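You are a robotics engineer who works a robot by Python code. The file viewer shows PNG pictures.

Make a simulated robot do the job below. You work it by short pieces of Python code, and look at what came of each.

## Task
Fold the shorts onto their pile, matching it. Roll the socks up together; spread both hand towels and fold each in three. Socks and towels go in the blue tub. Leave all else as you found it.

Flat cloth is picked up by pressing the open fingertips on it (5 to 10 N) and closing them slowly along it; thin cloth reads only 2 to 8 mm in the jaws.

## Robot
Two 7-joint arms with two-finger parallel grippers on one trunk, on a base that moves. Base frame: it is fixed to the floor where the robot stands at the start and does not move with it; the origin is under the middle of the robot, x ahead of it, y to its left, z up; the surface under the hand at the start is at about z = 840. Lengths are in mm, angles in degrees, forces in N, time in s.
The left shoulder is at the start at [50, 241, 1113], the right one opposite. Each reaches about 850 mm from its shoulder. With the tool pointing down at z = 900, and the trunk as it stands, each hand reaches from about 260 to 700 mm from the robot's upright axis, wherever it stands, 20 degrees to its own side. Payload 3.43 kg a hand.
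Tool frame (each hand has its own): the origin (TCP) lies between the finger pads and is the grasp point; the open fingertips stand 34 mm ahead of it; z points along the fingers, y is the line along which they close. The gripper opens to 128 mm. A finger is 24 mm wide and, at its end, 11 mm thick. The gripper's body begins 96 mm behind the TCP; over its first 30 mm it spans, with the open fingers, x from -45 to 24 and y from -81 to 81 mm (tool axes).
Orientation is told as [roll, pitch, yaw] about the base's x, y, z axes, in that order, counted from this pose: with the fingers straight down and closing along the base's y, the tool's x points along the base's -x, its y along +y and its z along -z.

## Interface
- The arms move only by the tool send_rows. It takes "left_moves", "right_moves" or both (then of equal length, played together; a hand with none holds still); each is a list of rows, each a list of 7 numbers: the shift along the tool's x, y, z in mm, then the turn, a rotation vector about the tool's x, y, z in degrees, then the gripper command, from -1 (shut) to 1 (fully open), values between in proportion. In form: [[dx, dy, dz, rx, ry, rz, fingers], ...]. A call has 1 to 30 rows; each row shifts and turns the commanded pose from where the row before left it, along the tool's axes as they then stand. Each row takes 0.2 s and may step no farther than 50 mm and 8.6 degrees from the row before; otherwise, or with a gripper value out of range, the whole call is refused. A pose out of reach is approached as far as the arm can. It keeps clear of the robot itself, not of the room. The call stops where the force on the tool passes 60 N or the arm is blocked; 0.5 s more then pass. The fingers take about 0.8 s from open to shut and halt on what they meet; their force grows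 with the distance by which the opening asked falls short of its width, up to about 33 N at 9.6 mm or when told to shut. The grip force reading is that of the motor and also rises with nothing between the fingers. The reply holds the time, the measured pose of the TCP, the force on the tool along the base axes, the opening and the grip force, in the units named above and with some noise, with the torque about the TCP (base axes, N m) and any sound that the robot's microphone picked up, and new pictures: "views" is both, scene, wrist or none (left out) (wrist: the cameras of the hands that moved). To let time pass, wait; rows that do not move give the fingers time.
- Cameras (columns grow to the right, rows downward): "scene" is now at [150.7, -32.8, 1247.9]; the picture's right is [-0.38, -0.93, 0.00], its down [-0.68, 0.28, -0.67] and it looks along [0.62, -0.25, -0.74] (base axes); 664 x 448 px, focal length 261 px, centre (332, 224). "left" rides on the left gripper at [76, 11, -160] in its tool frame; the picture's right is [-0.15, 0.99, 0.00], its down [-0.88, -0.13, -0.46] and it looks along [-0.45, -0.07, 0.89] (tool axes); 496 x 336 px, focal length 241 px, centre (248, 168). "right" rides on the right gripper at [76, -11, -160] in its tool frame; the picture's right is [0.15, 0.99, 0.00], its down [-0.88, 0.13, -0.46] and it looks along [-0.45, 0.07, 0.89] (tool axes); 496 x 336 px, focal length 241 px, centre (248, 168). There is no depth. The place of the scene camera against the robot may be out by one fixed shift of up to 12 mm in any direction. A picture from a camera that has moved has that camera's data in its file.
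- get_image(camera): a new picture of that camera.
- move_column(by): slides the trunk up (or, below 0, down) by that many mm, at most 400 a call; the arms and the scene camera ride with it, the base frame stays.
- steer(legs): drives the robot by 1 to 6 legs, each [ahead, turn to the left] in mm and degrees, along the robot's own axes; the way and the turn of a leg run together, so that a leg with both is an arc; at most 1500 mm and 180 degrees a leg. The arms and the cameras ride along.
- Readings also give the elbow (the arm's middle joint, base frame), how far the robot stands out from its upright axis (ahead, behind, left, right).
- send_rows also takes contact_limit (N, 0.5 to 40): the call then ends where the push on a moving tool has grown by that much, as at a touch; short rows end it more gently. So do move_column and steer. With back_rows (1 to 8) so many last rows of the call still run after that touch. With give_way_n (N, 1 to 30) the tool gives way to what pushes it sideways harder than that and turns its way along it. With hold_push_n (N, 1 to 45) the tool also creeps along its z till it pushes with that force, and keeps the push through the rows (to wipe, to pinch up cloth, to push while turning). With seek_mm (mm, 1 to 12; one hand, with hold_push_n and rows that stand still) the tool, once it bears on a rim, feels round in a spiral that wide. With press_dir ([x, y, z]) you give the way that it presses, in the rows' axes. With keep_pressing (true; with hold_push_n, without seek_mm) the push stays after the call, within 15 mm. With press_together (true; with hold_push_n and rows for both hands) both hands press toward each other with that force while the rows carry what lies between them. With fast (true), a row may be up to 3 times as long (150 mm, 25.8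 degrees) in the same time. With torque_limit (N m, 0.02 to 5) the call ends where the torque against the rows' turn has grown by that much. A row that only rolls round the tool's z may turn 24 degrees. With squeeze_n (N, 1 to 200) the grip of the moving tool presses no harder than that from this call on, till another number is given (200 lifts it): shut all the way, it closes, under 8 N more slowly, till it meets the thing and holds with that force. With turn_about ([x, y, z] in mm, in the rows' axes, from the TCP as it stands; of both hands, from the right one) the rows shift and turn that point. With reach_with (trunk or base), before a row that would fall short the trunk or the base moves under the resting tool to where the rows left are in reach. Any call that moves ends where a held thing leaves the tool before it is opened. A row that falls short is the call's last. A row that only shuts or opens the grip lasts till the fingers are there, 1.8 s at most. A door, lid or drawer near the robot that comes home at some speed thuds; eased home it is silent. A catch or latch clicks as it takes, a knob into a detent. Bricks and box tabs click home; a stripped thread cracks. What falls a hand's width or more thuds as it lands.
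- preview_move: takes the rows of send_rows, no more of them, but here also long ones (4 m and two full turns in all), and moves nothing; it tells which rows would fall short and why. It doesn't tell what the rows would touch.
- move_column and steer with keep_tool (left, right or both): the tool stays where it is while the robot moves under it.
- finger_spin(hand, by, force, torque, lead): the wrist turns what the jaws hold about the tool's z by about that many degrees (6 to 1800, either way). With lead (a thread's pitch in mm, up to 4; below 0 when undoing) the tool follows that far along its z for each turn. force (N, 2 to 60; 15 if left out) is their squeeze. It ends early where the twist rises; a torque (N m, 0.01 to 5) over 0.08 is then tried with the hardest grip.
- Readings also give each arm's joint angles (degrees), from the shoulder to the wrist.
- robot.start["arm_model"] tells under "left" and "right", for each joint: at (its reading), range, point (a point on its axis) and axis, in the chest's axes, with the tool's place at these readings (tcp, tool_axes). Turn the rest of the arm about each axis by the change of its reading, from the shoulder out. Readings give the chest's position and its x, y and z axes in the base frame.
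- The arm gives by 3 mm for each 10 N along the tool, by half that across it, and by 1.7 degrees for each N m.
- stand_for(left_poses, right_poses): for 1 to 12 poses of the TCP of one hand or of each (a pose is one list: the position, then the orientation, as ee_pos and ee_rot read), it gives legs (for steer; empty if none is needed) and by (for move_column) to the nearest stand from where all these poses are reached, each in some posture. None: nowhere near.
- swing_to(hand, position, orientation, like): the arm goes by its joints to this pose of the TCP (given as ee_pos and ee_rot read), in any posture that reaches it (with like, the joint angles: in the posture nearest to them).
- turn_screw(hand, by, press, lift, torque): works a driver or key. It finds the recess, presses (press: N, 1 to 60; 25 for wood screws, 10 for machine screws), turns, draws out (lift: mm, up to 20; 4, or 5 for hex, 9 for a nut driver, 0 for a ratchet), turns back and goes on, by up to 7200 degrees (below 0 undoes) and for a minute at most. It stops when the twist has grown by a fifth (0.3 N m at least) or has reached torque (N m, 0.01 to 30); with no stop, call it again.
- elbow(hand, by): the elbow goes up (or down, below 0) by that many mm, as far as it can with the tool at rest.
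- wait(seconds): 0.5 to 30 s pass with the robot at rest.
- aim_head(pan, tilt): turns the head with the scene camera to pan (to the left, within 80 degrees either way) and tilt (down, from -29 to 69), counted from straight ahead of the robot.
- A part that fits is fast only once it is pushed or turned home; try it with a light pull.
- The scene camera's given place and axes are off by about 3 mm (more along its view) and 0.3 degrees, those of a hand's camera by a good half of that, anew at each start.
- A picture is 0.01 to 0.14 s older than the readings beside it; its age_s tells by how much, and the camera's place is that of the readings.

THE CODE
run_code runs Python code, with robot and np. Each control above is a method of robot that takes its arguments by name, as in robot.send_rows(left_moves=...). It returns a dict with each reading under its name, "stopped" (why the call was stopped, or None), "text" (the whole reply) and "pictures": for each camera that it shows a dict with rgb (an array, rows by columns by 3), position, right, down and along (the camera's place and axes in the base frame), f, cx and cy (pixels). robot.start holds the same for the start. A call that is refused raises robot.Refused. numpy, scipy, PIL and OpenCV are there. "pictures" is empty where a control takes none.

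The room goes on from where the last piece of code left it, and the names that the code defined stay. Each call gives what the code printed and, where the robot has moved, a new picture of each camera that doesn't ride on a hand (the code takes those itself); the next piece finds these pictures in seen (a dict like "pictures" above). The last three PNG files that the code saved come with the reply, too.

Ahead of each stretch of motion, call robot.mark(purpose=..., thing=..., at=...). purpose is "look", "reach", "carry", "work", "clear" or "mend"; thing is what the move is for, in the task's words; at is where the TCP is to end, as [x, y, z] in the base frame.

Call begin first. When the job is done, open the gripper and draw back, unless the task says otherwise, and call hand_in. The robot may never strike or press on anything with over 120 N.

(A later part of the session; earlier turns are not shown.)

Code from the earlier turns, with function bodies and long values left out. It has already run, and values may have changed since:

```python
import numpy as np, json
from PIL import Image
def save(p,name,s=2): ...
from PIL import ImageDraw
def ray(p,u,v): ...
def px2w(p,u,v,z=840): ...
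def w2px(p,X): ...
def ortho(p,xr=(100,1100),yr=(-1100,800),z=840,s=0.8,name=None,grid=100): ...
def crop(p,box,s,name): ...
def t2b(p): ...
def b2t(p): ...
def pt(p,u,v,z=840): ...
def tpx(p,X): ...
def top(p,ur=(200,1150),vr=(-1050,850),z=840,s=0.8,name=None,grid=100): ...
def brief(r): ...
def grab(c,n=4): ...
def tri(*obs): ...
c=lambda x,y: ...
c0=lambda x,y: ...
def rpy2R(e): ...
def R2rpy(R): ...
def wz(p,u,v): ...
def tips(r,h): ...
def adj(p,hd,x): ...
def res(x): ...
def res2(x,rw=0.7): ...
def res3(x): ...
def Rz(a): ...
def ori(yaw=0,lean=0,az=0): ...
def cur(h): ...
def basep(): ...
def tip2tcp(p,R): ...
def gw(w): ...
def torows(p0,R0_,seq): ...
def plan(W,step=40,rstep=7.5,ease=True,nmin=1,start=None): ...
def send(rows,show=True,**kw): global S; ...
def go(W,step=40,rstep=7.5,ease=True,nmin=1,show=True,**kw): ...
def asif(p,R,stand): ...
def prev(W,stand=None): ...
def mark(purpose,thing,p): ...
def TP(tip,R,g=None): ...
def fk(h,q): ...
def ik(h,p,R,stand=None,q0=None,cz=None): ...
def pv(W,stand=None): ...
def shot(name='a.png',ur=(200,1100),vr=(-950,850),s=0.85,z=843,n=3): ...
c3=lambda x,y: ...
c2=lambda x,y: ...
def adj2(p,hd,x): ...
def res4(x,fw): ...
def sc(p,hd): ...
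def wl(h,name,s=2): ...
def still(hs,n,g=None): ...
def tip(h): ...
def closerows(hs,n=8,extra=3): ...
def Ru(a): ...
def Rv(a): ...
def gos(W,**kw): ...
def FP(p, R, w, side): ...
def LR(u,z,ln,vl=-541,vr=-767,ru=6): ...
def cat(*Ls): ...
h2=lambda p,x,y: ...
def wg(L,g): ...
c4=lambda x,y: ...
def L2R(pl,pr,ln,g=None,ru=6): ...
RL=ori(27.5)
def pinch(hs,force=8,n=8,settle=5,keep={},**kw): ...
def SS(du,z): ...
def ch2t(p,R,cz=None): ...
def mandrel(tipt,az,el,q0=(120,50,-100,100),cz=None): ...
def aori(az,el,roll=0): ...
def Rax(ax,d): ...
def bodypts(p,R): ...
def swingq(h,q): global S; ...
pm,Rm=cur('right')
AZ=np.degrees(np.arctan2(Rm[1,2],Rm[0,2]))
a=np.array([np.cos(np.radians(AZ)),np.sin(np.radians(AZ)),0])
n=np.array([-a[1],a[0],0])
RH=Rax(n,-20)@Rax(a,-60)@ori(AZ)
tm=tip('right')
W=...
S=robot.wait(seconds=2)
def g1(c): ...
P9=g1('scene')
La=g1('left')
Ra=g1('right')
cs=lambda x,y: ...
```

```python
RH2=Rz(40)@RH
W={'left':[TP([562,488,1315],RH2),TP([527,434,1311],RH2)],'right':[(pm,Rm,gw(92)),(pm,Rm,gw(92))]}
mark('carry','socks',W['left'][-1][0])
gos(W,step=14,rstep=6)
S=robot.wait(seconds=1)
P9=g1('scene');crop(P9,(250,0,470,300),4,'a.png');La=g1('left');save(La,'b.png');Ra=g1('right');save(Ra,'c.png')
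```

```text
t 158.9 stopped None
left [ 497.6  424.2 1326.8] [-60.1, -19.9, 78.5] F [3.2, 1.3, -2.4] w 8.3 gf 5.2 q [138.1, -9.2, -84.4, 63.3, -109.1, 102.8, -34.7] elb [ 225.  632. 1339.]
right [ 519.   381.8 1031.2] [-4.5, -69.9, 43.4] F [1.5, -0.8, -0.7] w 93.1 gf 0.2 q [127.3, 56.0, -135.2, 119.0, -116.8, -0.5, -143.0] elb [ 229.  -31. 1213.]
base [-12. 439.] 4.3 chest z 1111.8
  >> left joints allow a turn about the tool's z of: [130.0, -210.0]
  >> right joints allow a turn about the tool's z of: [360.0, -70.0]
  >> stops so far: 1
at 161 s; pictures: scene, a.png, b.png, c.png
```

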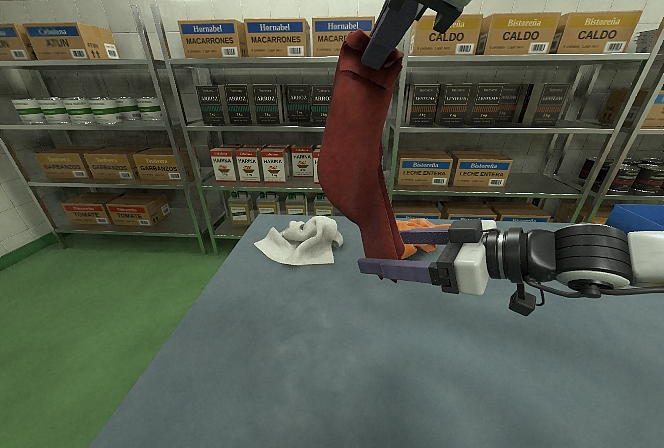

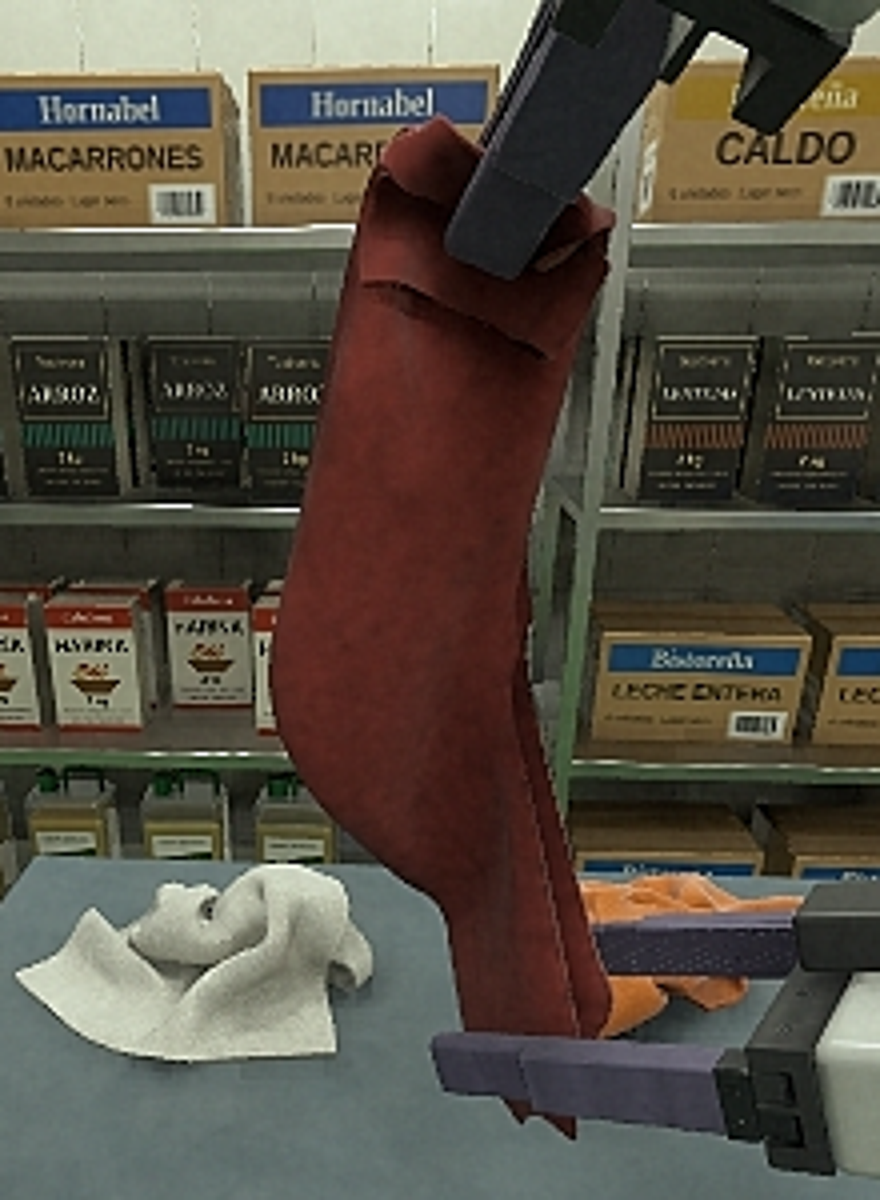

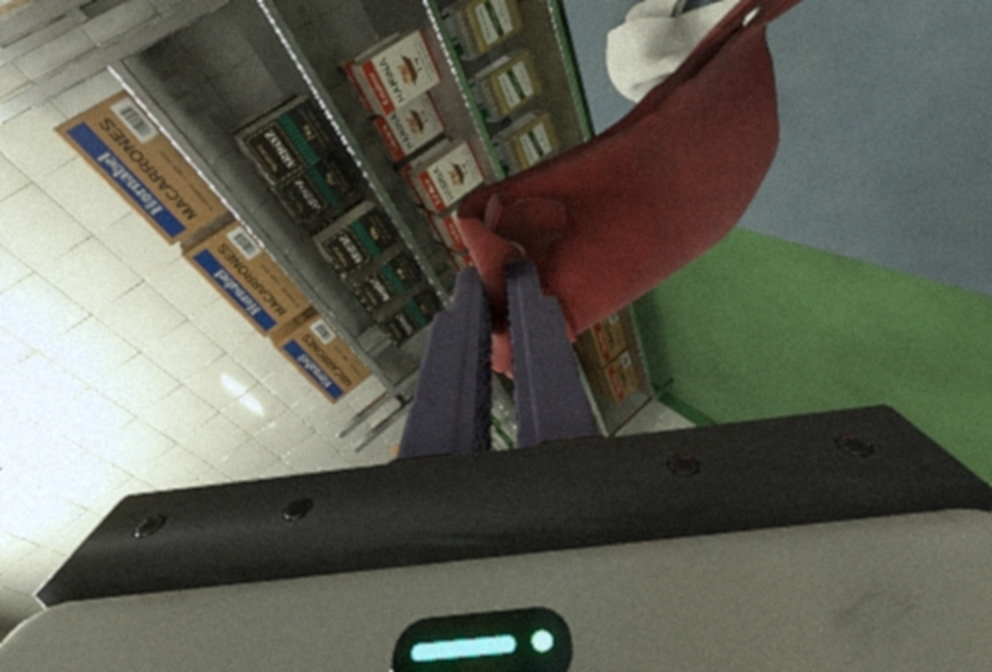

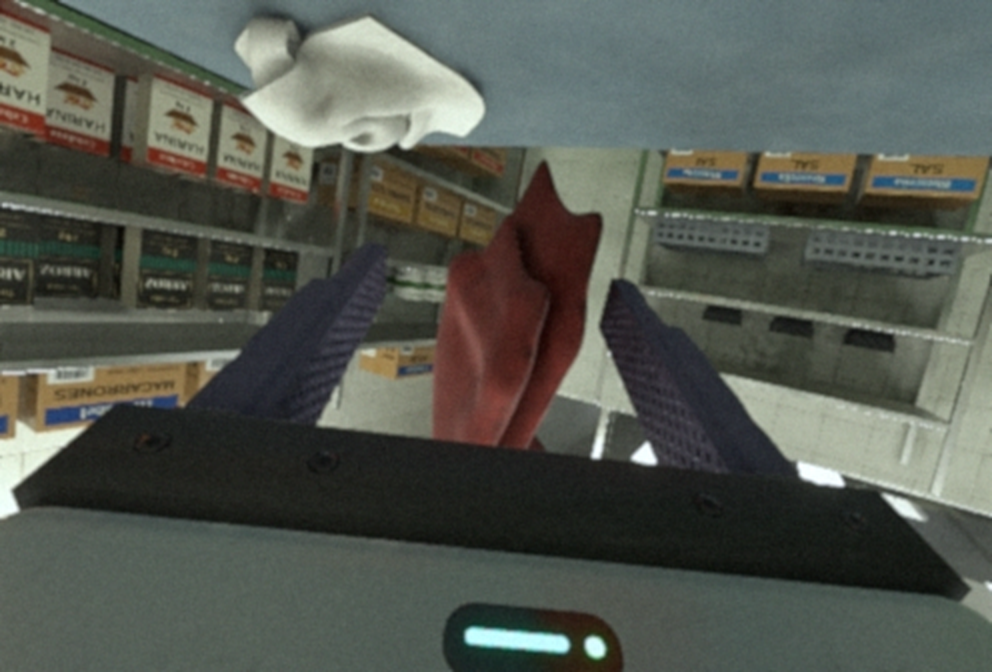

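```python
mark('work','socks',pm)
send({'right':[[0,0,0,0,0,0,gw(45)],[0,0,0,0,0,0,gw(20)],[0,0,0,0,0,0,-1],[0,0,0,0,0,0,-1]]})
P9=g1('scene');crop(P9,(250,0,470,300),4,'a.png');La=g1('left');save(La,'b.png');Ra=g1('right');save(Ra,'c.png')
```

```text
t 167.8 stopped None
left [ 497.9  424.4 1326.9] [-60.1, -19.9, 78.4] F [3.2, 1.2, -2.3] w 8.3 gf 5.7 q [138.1, -9.1, -84.3, 63.4, -109.1, 102.7, -34.8] elb [ 225.  633. 1339.]
right [ 519.   381.8 1031.1] [-4.6, -69.9, 43.4] F [1.7, -0.8, -0.7] w 4.2 gf 33.4 q [127.3, 56.0, -135.3, 119.0, -116.8, -0.6, -143.0] elb [ 229.  -31. 1213.]
base [-12. 439.] 4.3 chest z 1111.8
  >> right joints allow a turn about the tool's z of: [360.0, -70.0]
  >> stops so far: 1
at 168 s; pictures: scene, a.png, b.png, c.png
```

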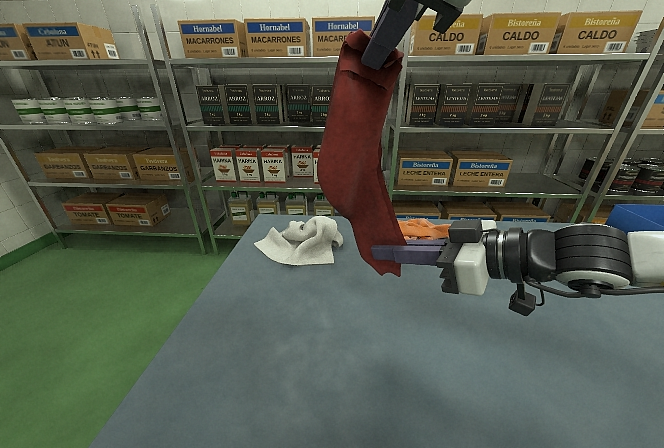

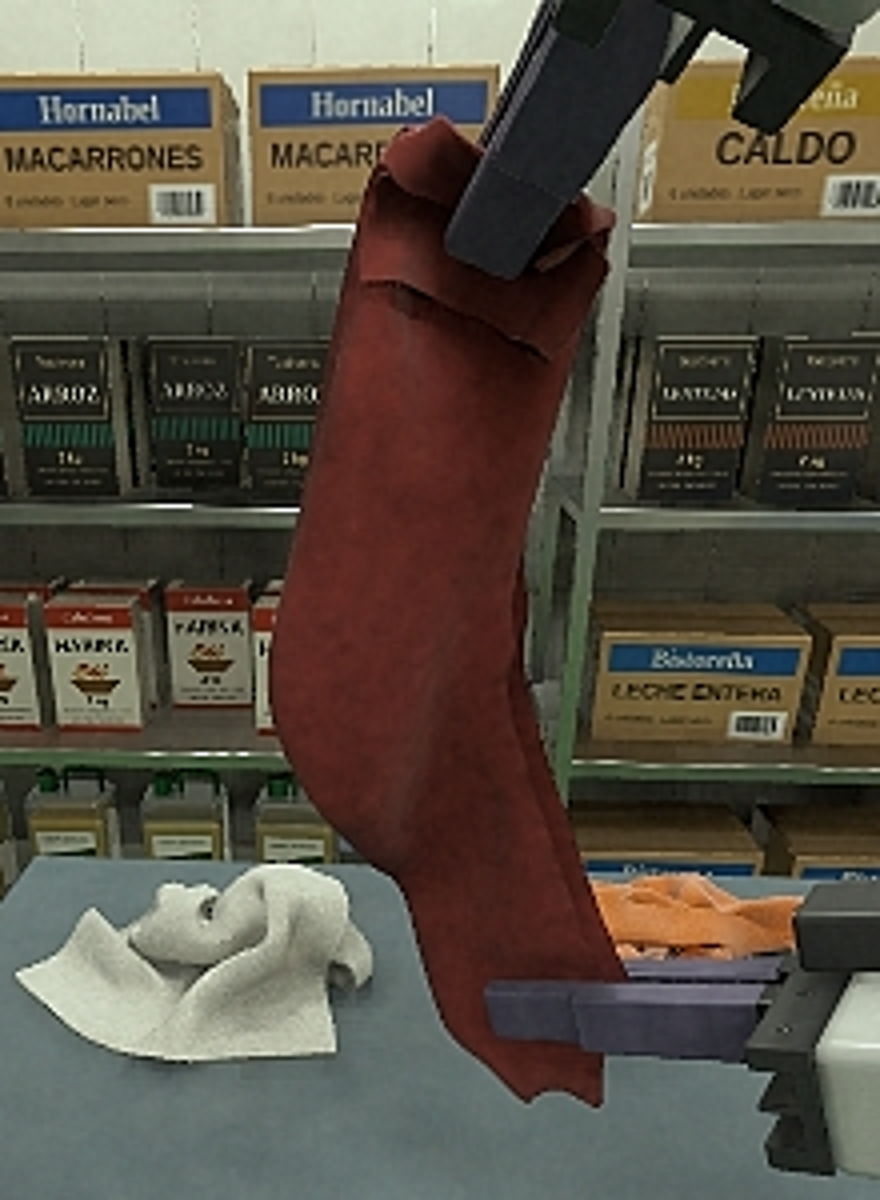

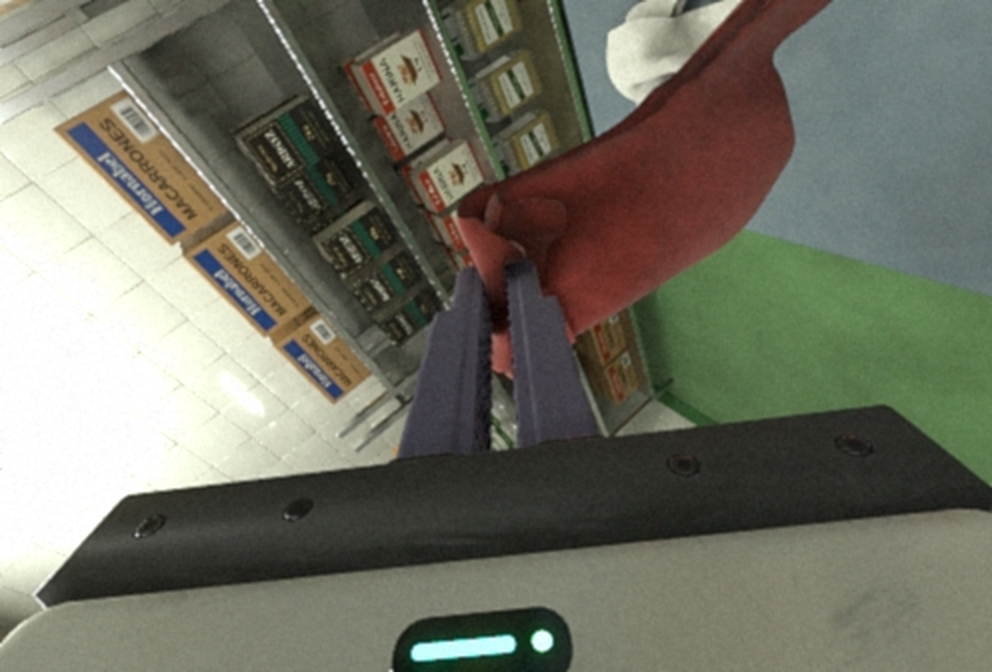

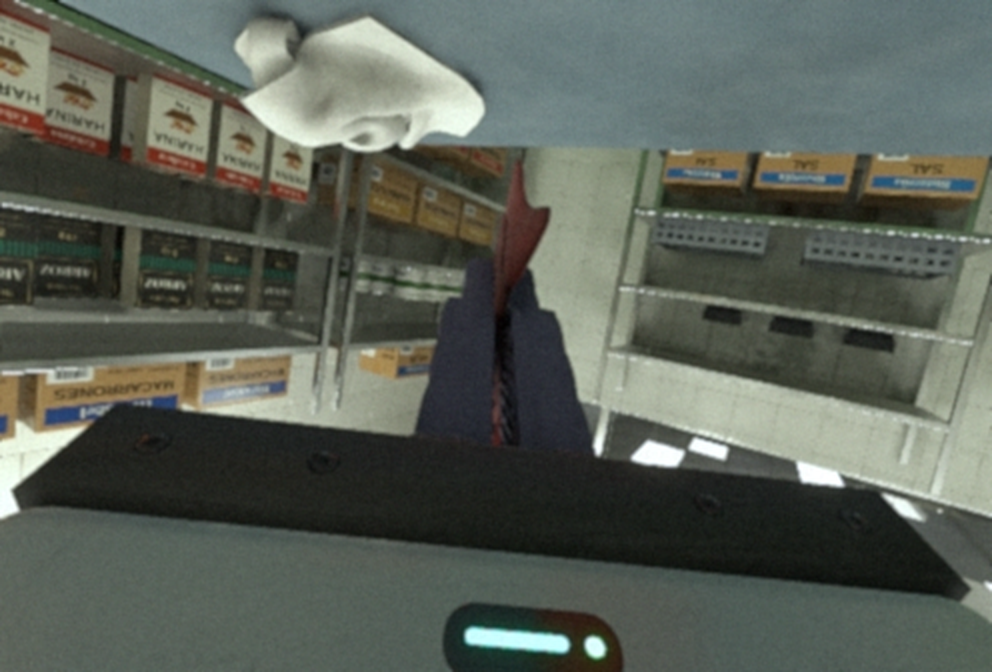

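```python
zm=Rm[:,2].copy(); rh=np.cross(zm,n); rh*=np.sign(rh[2]); G=tip('right')-17*zm
def mp(r,ax,phi): return G+ax*zm+r*(np.cos(np.radians(phi))*rh+np.sin(np.radians(phi))*n)
d=tip('left')-G; print(d@zm,d@rh,d@n)
def wind(deg,LW,per=15):
    nrow=int(np.ceil(deg/per))
    t=pv({'left':LW})
    if 'every row' not in t: print('NOT SENT',t); return
    rows,_=plan({'left':LW},step=45,rstep=8,ease=False,nmin=nrow); k=len(rows['left'])
    rows['right']=[[0,0,0,0,0,deg/k,-1]]*k
    send(rows); print('mandrel tip',tip('right').round(1))
def look3():
    global P9,La,Ra
    P9=g1('scene');crop(P9,(270,60,490,330),4,'a.png');La=g1('left');save(La,'b.png');Ra=g1('right');save(Ra,'c.png')
mark('work','socks',pm)
wind(210,[TP(mp(268,-68,4),Rz(22)@RH),TP(mp(226,-66,8),RH)])
look3()
```

```text
-68.03199569680142 279.2790725159424 21.86881972262846
t 171.2 stopped None
left [ 480.7  435.8 1274.2] [-59.8, -20.1, 38.6] F [1.7, -2.4, -1.5] w 8.3 gf 5.2 q [124.1, 20.1, -74.6, 100.6, -106.7, 78.3, -50.3] elb [ 257.  793. 1284.]
right [ 519.2  381.5 1031.5] [-51.9, 56.0, 161.5] F [1.9, 0.3, 1.4] w 4.2 gf 33.5 q [110.7, 62.0, -114.3, 119.0, -91.8, 10.6, 35.7] elb [ 228.  -47. 1162.]
base [-12. 439.] 4.3 chest z 1112.3
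  >> left joints allow a turn about the tool's z of: [120.0, -250.0]
  >> right joints allow a turn about the tool's z of: [360.0, -280.0]
  >> stops so far: 1
mandrel tip [ 536.4  408.3 1019.8]
at 171 s; pictures: scene, a.png, b.png, c.png
```

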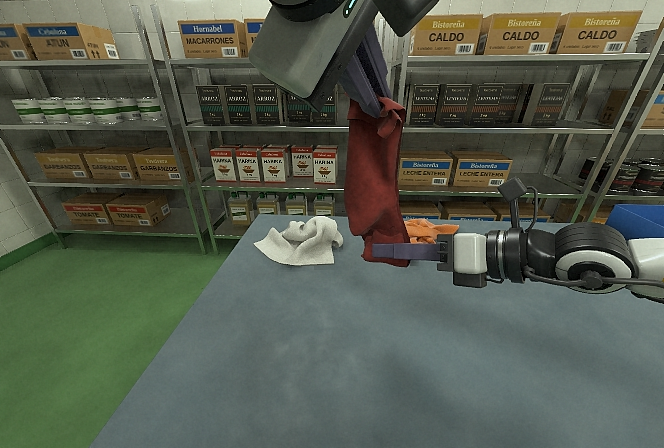

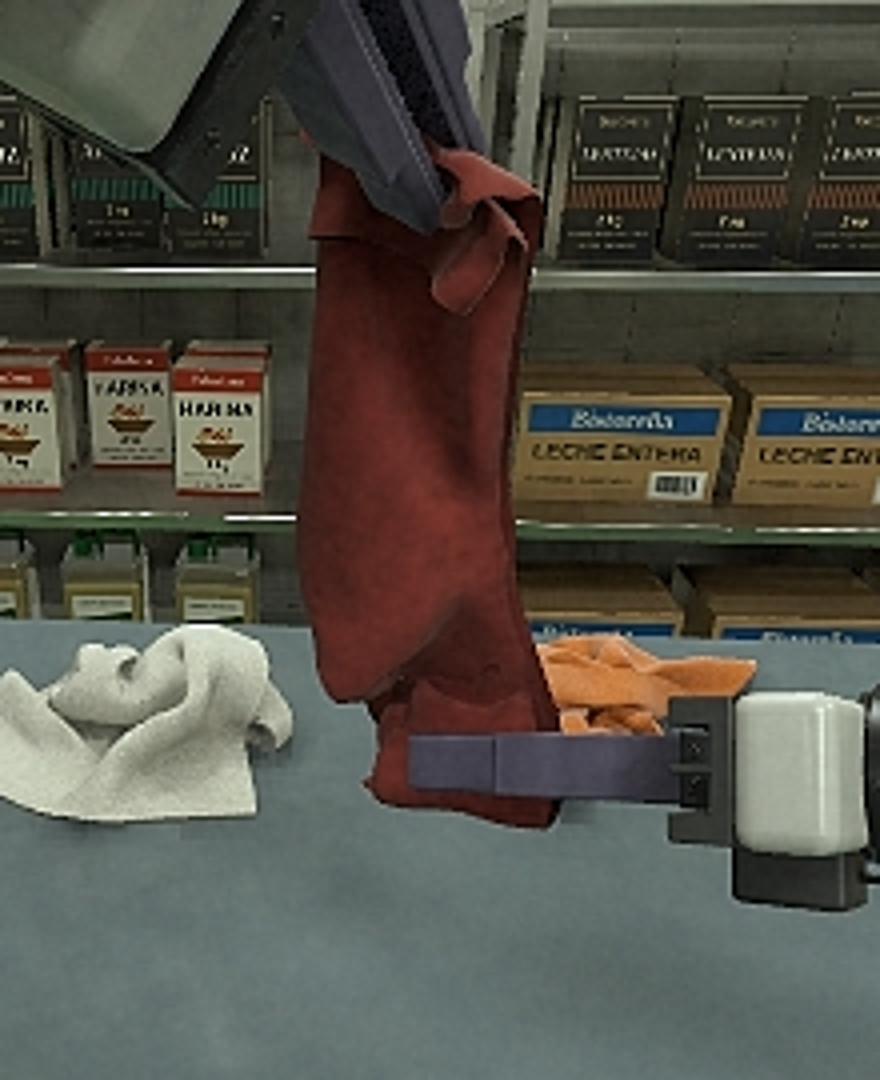

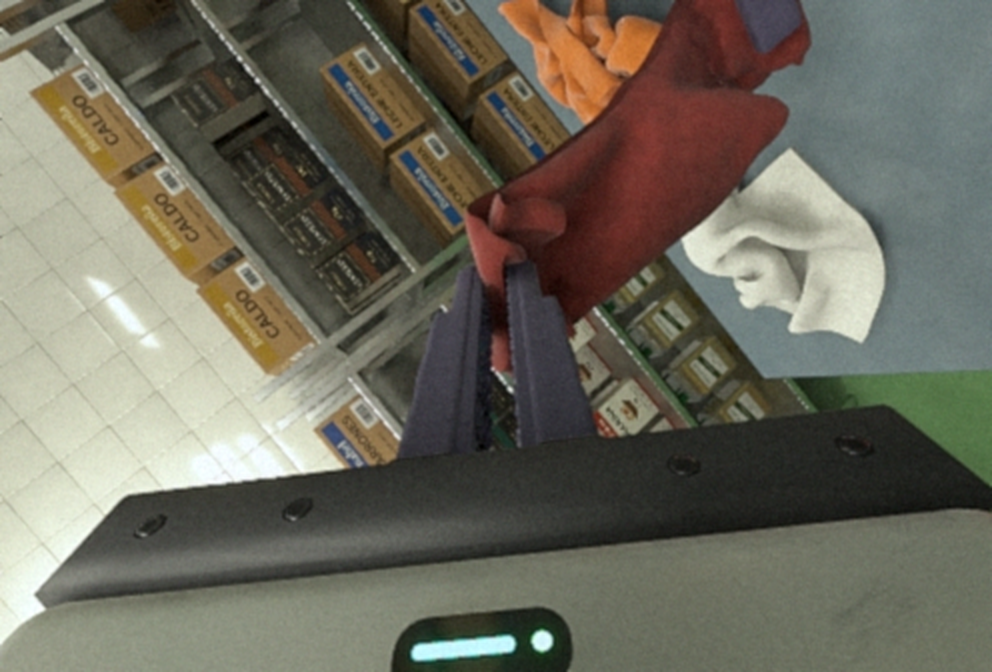

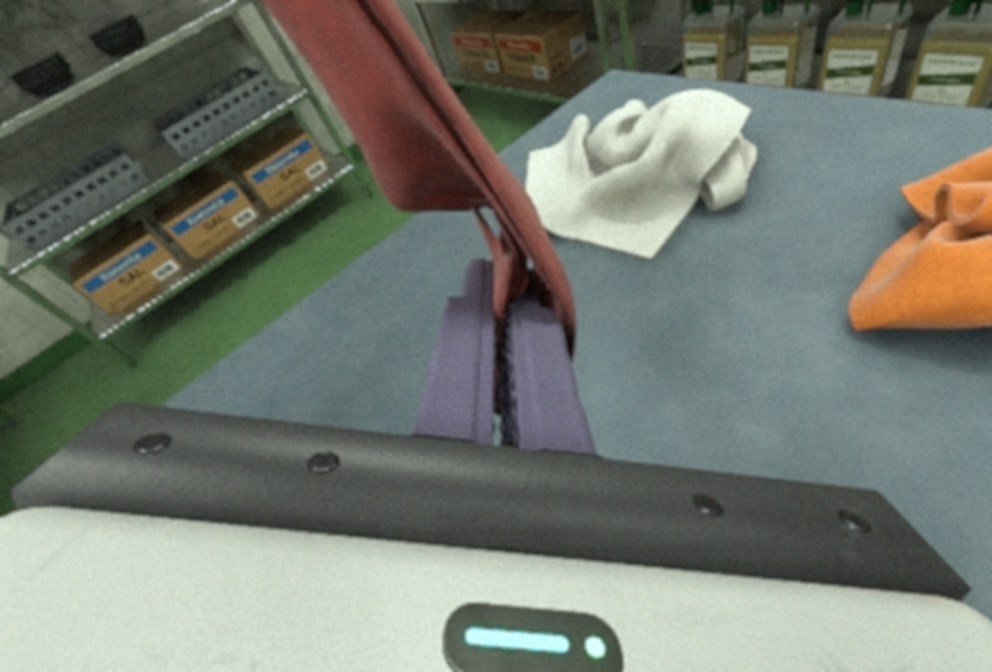

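```python
for k in(22,24,26,28): print(k*15,robot.preview_move(right_moves=[[0,0,0,0,0,15,-1]]*k)['text'][:160])
wind(180,[TP(mp(195,-62,18),RH),TP(mp(163,-55,28),RH)])
look3()
```

```text
330 every row is in reach
360 every row is in reach
390 right hand would fall short: row 26 (row 26: joint 5, 7 at its end (1 is at the shoulder); short by 1.0 mm and 3.0 degrees; another posture of the arm reaches t
420 right hand would fall short: row 26, 27, 28 (row 26: joint 5, 7 at its end (1 is at the shoulder); short by 1.0 mm and 3.0 degrees; another posture of the arm r
t 174.7 stopped None
left [ 435.4  445.5 1195. ] [-59.8, -20.0, 38.6] F [4.8, -1.4, -2.3] w 8.3 gf 5.6 q [120.0, 24.9, -77.2, 120.3, -113.2, 80.2, -35.8] elb [ 259.  817. 1261.]
right [ 518.4  382.2 1032.3] [51.8, -55.6, -18.3] F [1.1, 1.8, 2.4] w 3.9 gf 33.0 q [127.5, 56.0, -135.0, 119.0, -25.3, 0.6, 155.6] elb [ 228.  -31. 1214.]
base [-12. 439.] 4.3 chest z 1112.0
  >> left joints allow a turn about the tool's z of: [140.0, -230.0]
  >> right joints allow a turn about the tool's z of: [200.0, -360.0]
  >> stops so far: 1
mandrel tip [ 535.5  409.1 1020.4]
at 175 s; pictures: scene, a.png, b.png, c.png
```

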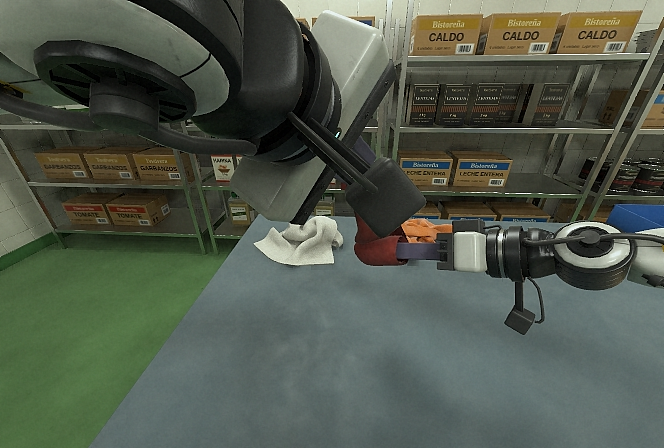

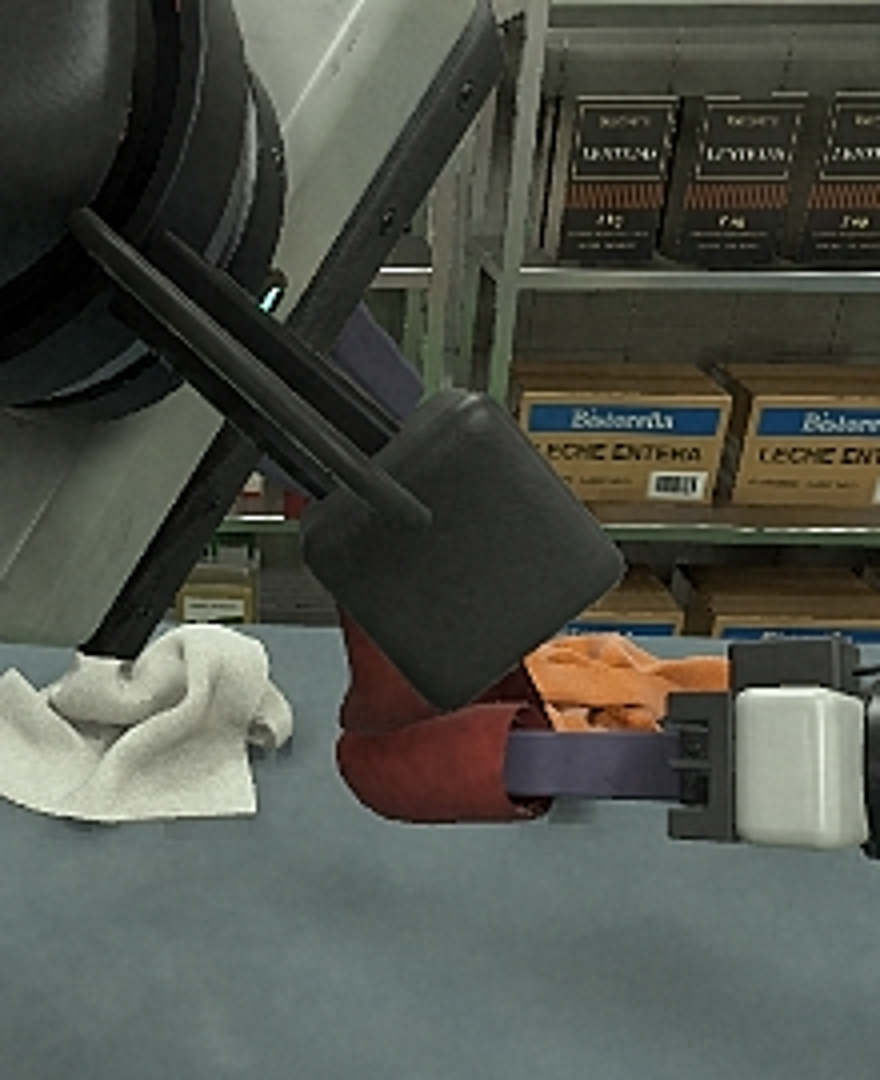

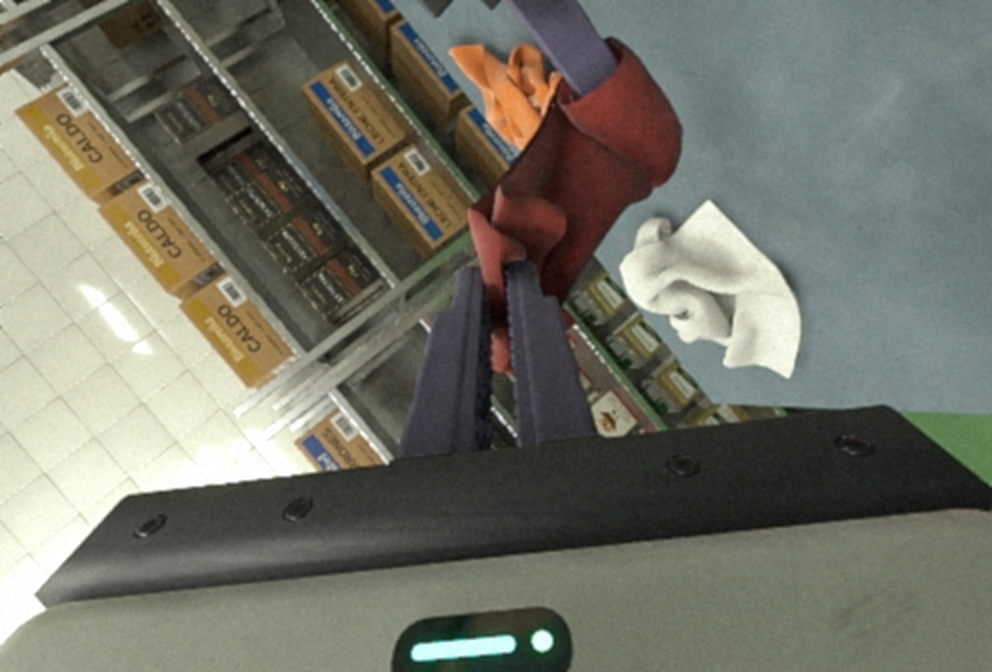

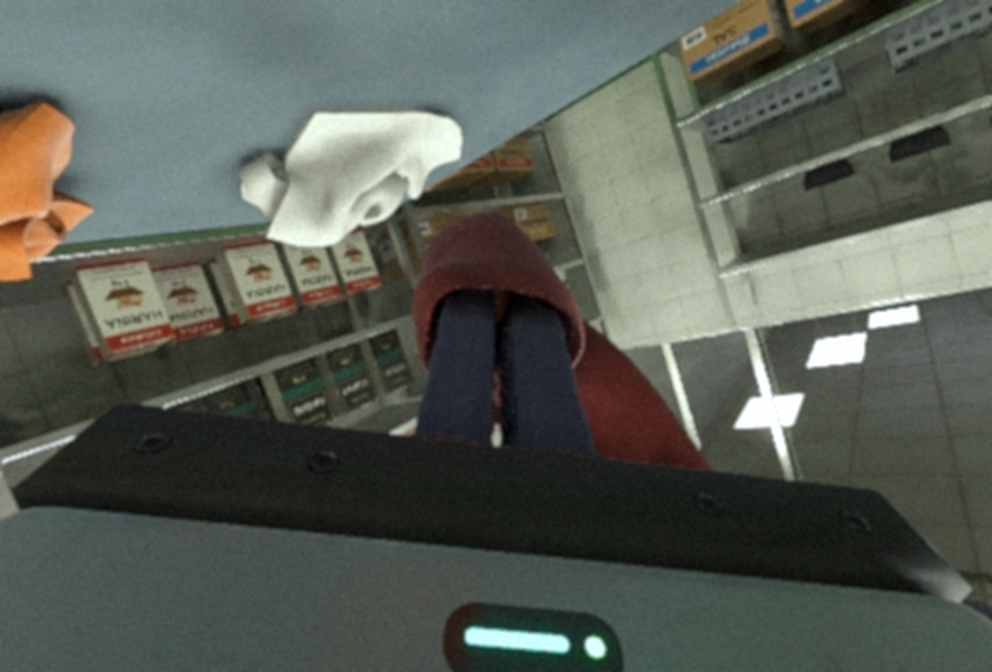

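```python
def clr(tp):
    p,R,_=tp; L=[[x,y,z] for x in(-45,24) for y in(-105,0,105) for z in(-96,-130,-165)]+[[x,y,z] for x in(60,105) for y in(-15,35) for z in(-140,-195)]
    o=[]
    for v in L:
        d=p+R@np.array(v,float)-G; ax=d@zm; r=np.linalg.norm(d-ax*zm); o.append(np.hypot(max(0,r-118),max(0,ax+110)))
    return min(o)
RH3=Rax(n,-5)@Rax(a,-62)@ori(AZ)
LW=[TP(mp(122,-30,35),Rax(n,-12)@Rax(a,-60)@ori(AZ)),TP(mp(86,-14,42),RH3)]
print([clr(t) for t in LW])
wind(190,LW)
look3()
```

```text
[np.float64(116.23394942427561), np.float64(98.64297419810362)]
t 177.4 stopped stopped in row 10 (left hand): the held thing left the tool; the commanded pose is now the measured one
left [ 449.3  450.8 1132.2] [-60.7, -9.2, 38.2] F [2.1, 0.9, -0.1] w 0.0 gf 25.7 q [109.1, 30.5, -79.4, 125.8, -121.8, 72.6, -28.1] elb [ 270.  846. 1205.]
right [ 519.5  381.1 1030.9] [37.0, 64.1, -101.8] F [1.8, 0.5, -0.1] w 3.9 gf 32.1 q [125.4, 57.1, -132.3, 119.1, 91.1, -1.9, 173.8] elb [ 228.  -34. 1205.]
base [-12. 439.] 4.3 chest z 1111.1
  >> left joints allow a turn about the tool's z of: [190.0, -250.0]
  >> right joints allow a turn about the tool's z of: [70.0, -360.0]
  >> stops so far: 1
  >> stopped in row 10 (left hand): the held thing left the tool; the commanded pose is now the measured one
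mandrel tip [ 536.8  407.8 1019. ]
at 178 s; pictures: scene, a.png, b.png, c.png
```

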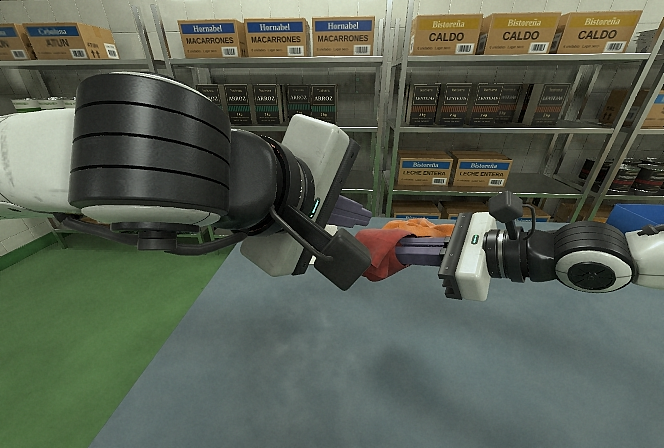

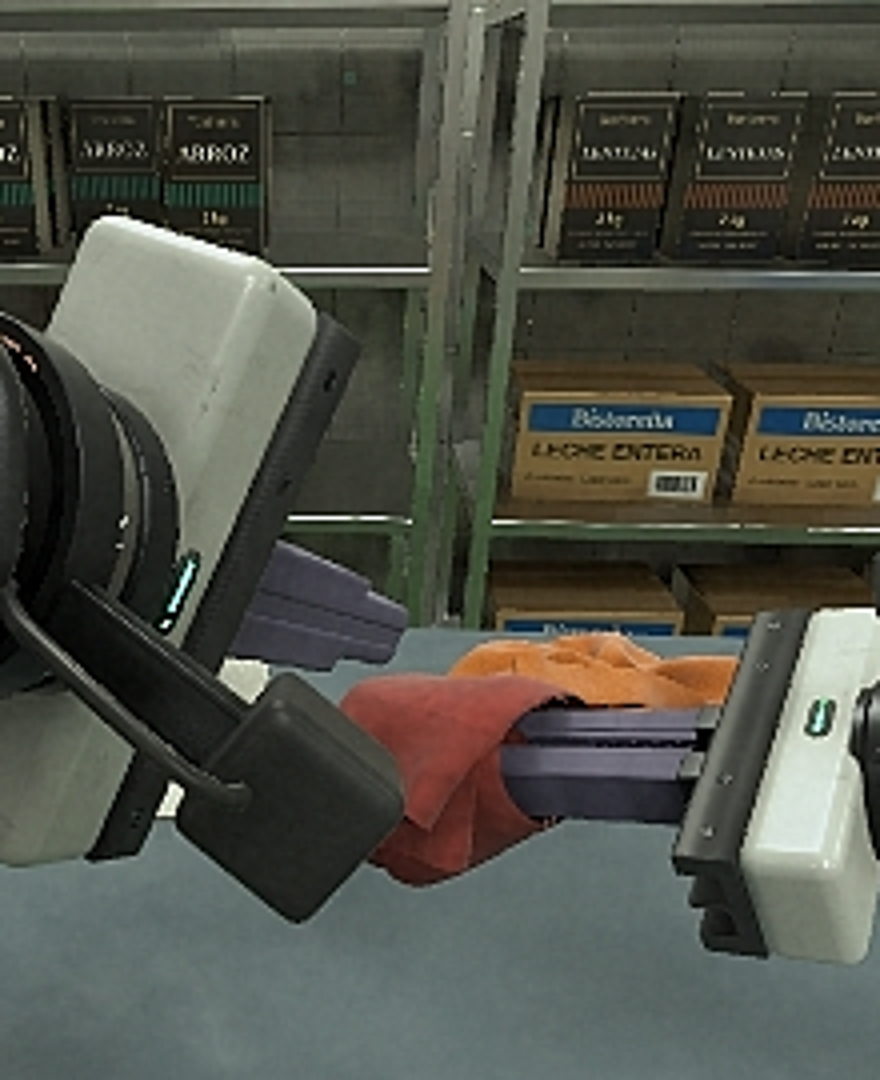

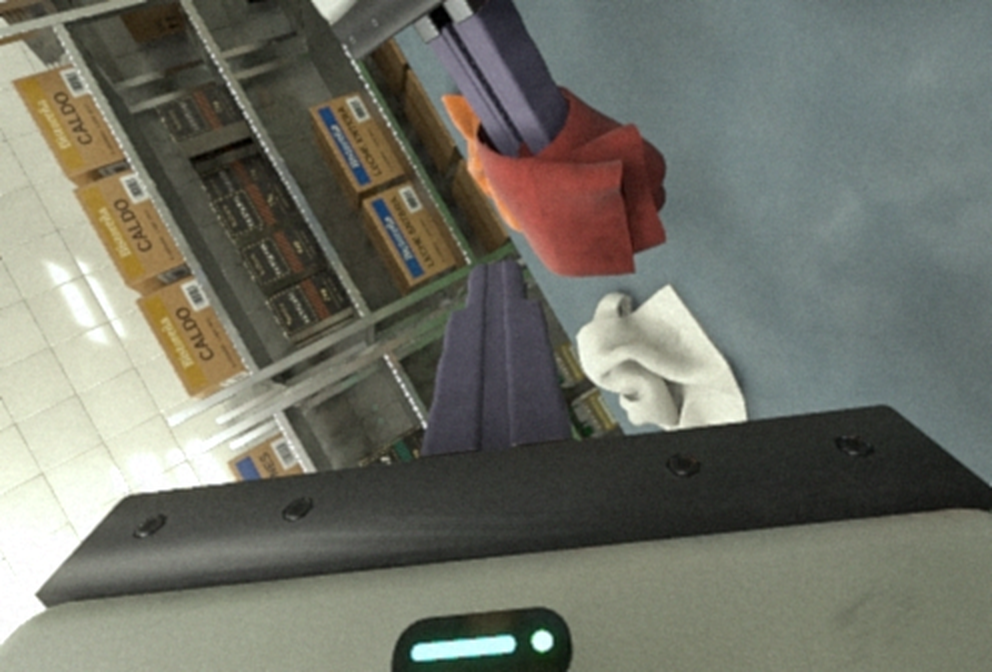

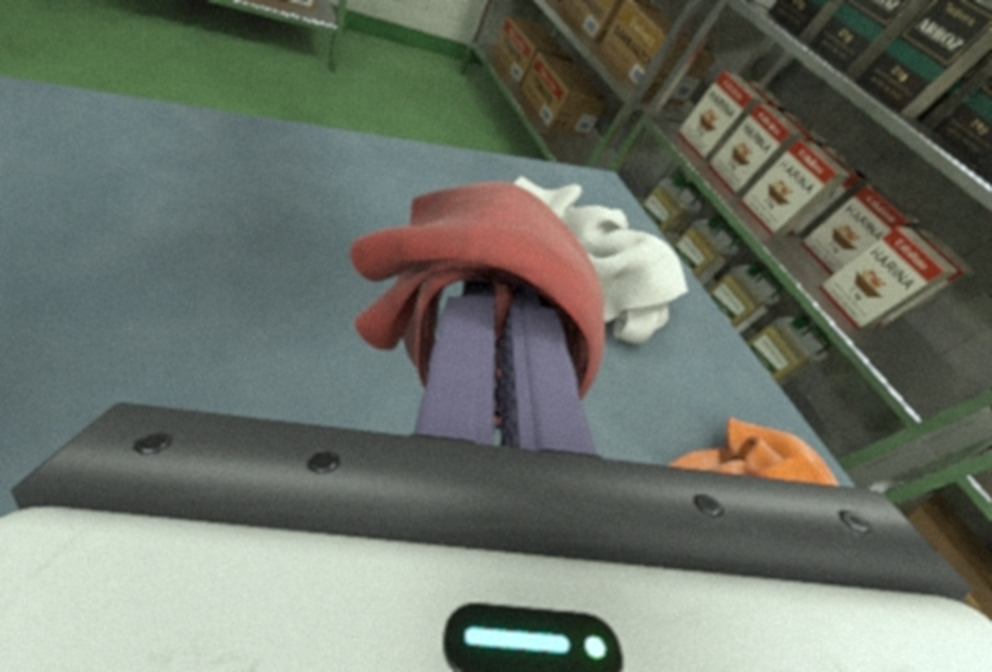

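```python
zm=cur('right')[1][:,2].copy(); G=tip('right')-17*zm
RG=Rax(zm,-32)@Rax(n,12)@ori(AZ); print(RG[:,2].round(2),RG[:,2]@zm,RG[:,1]@zm)
C=G+35*zm
pre=TP(C-RG[:,2]*62,RG,gw(96)); fin=TP(C+RG[:,2]*26,RG,gw(96))
print(clr(pre),clr(fin),pv({'left':[pre,fin]}))
mark('reach','socks',fin[0])
gos({'left':[pre]},step=30)
look3()
```

```text
[ 0.36 -0.42 -0.84] 0.14637351493137757 -0.0041836263191234605
100.86395008121607 24.003336426967508 every row is in reach
t 179.7 stopped None
left [ 511.5  461.4 1092.9] [-30.6, 13.3, 42.7] F [-0.1, -0.2, 0.3] w 96.2 gf 0.1 q [103.7, 22.6, -75.5, 88.9, -85.9, 77.7, -49.5] elb [ 296.  809. 1186.]
right [ 519.5  381.5 1031.3] [37.2, 64.1, -101.5] F [2.2, 0.8, 0.2] w 3.9 gf 33.3 q [125.4, 57.1, -132.3, 119.1, 91.1, -1.9, 173.8] elb [ 228.  -34. 1205.]
base [-12. 439.] 4.3 chest z 1111.2
  >> left joints allow a turn about the tool's z of: [120.0, -220.0]
  >> stops so far: 1
at 180 s; pictures: scene, a.png, b.png, c.png
```

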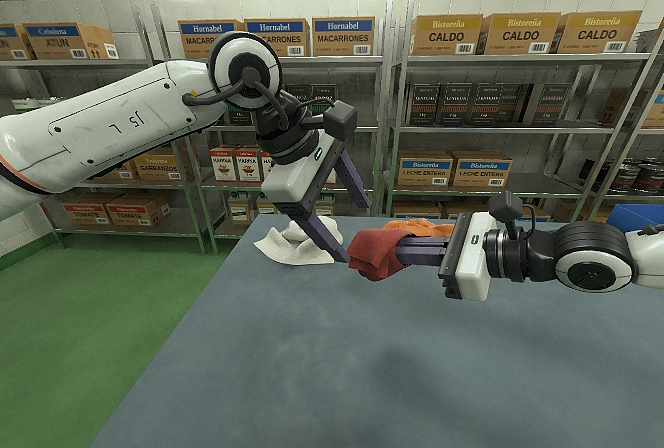

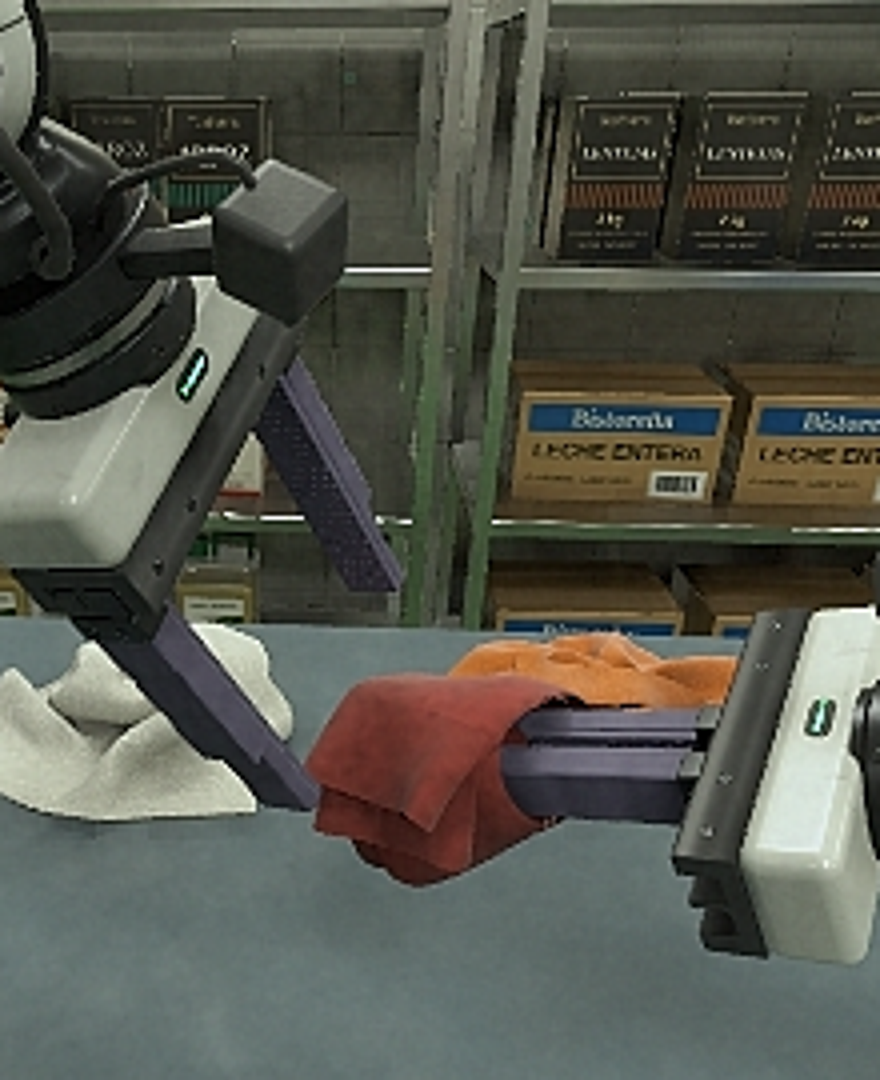

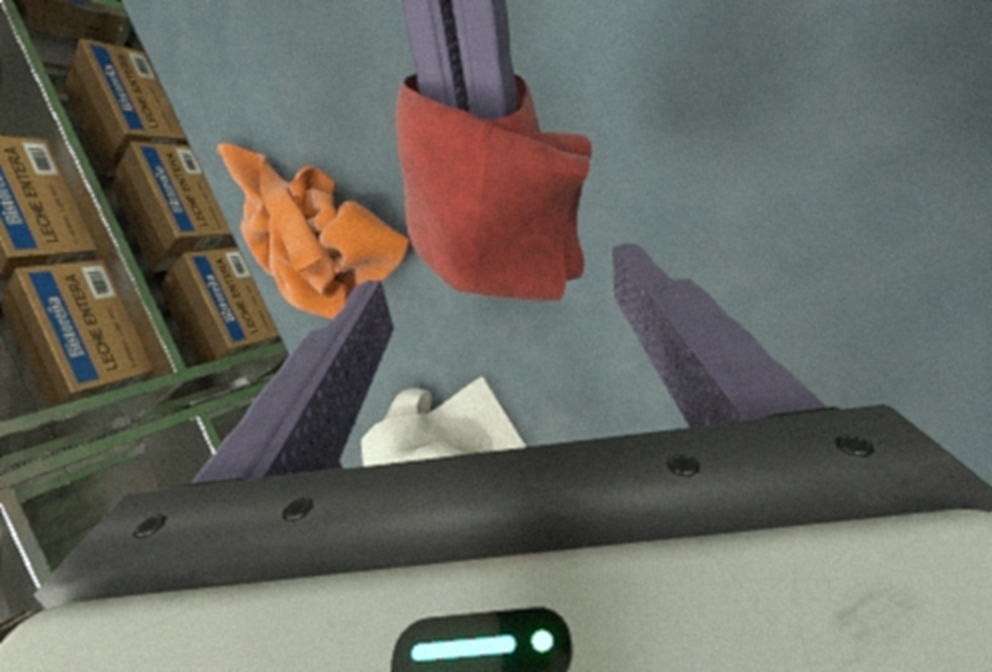

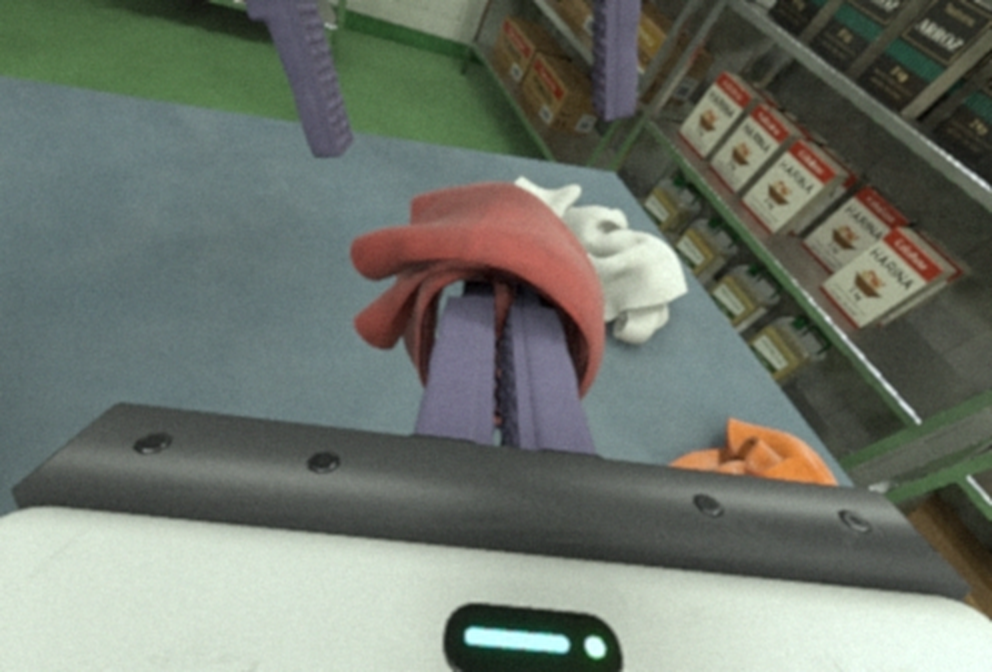

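```python
def draw(p,name,pts,box=None,s=2):
    im=Image.fromarray(p['rgb']); 
    if box: im=im.crop(box)
    im=im.resize((im.width*s,im.height*s),Image.BICUBIC); d=ImageDraw.Draw(im); ox,oy=box[:2] if box else (0,0)
    for X,l in pts:
        u,v,_=tpx(p,X);u=(u-ox)*s;v=(v-oy)*s; d.ellipse([u-2,v-2,u+2,v+2],fill=(255,255,0)); d.text((u+4,v-5),str(l),fill=(255,255,0))
    im.save(name)
M=[(tip('right')+zm*k,k) for k in range(-60,61,20)]
draw(La,'a.png',M,(170,0,350,200),5);draw(P9,'b.png',M,(320,200,440,300),8)
```

```text
at 180 s; pictures: a.png, b.png
```

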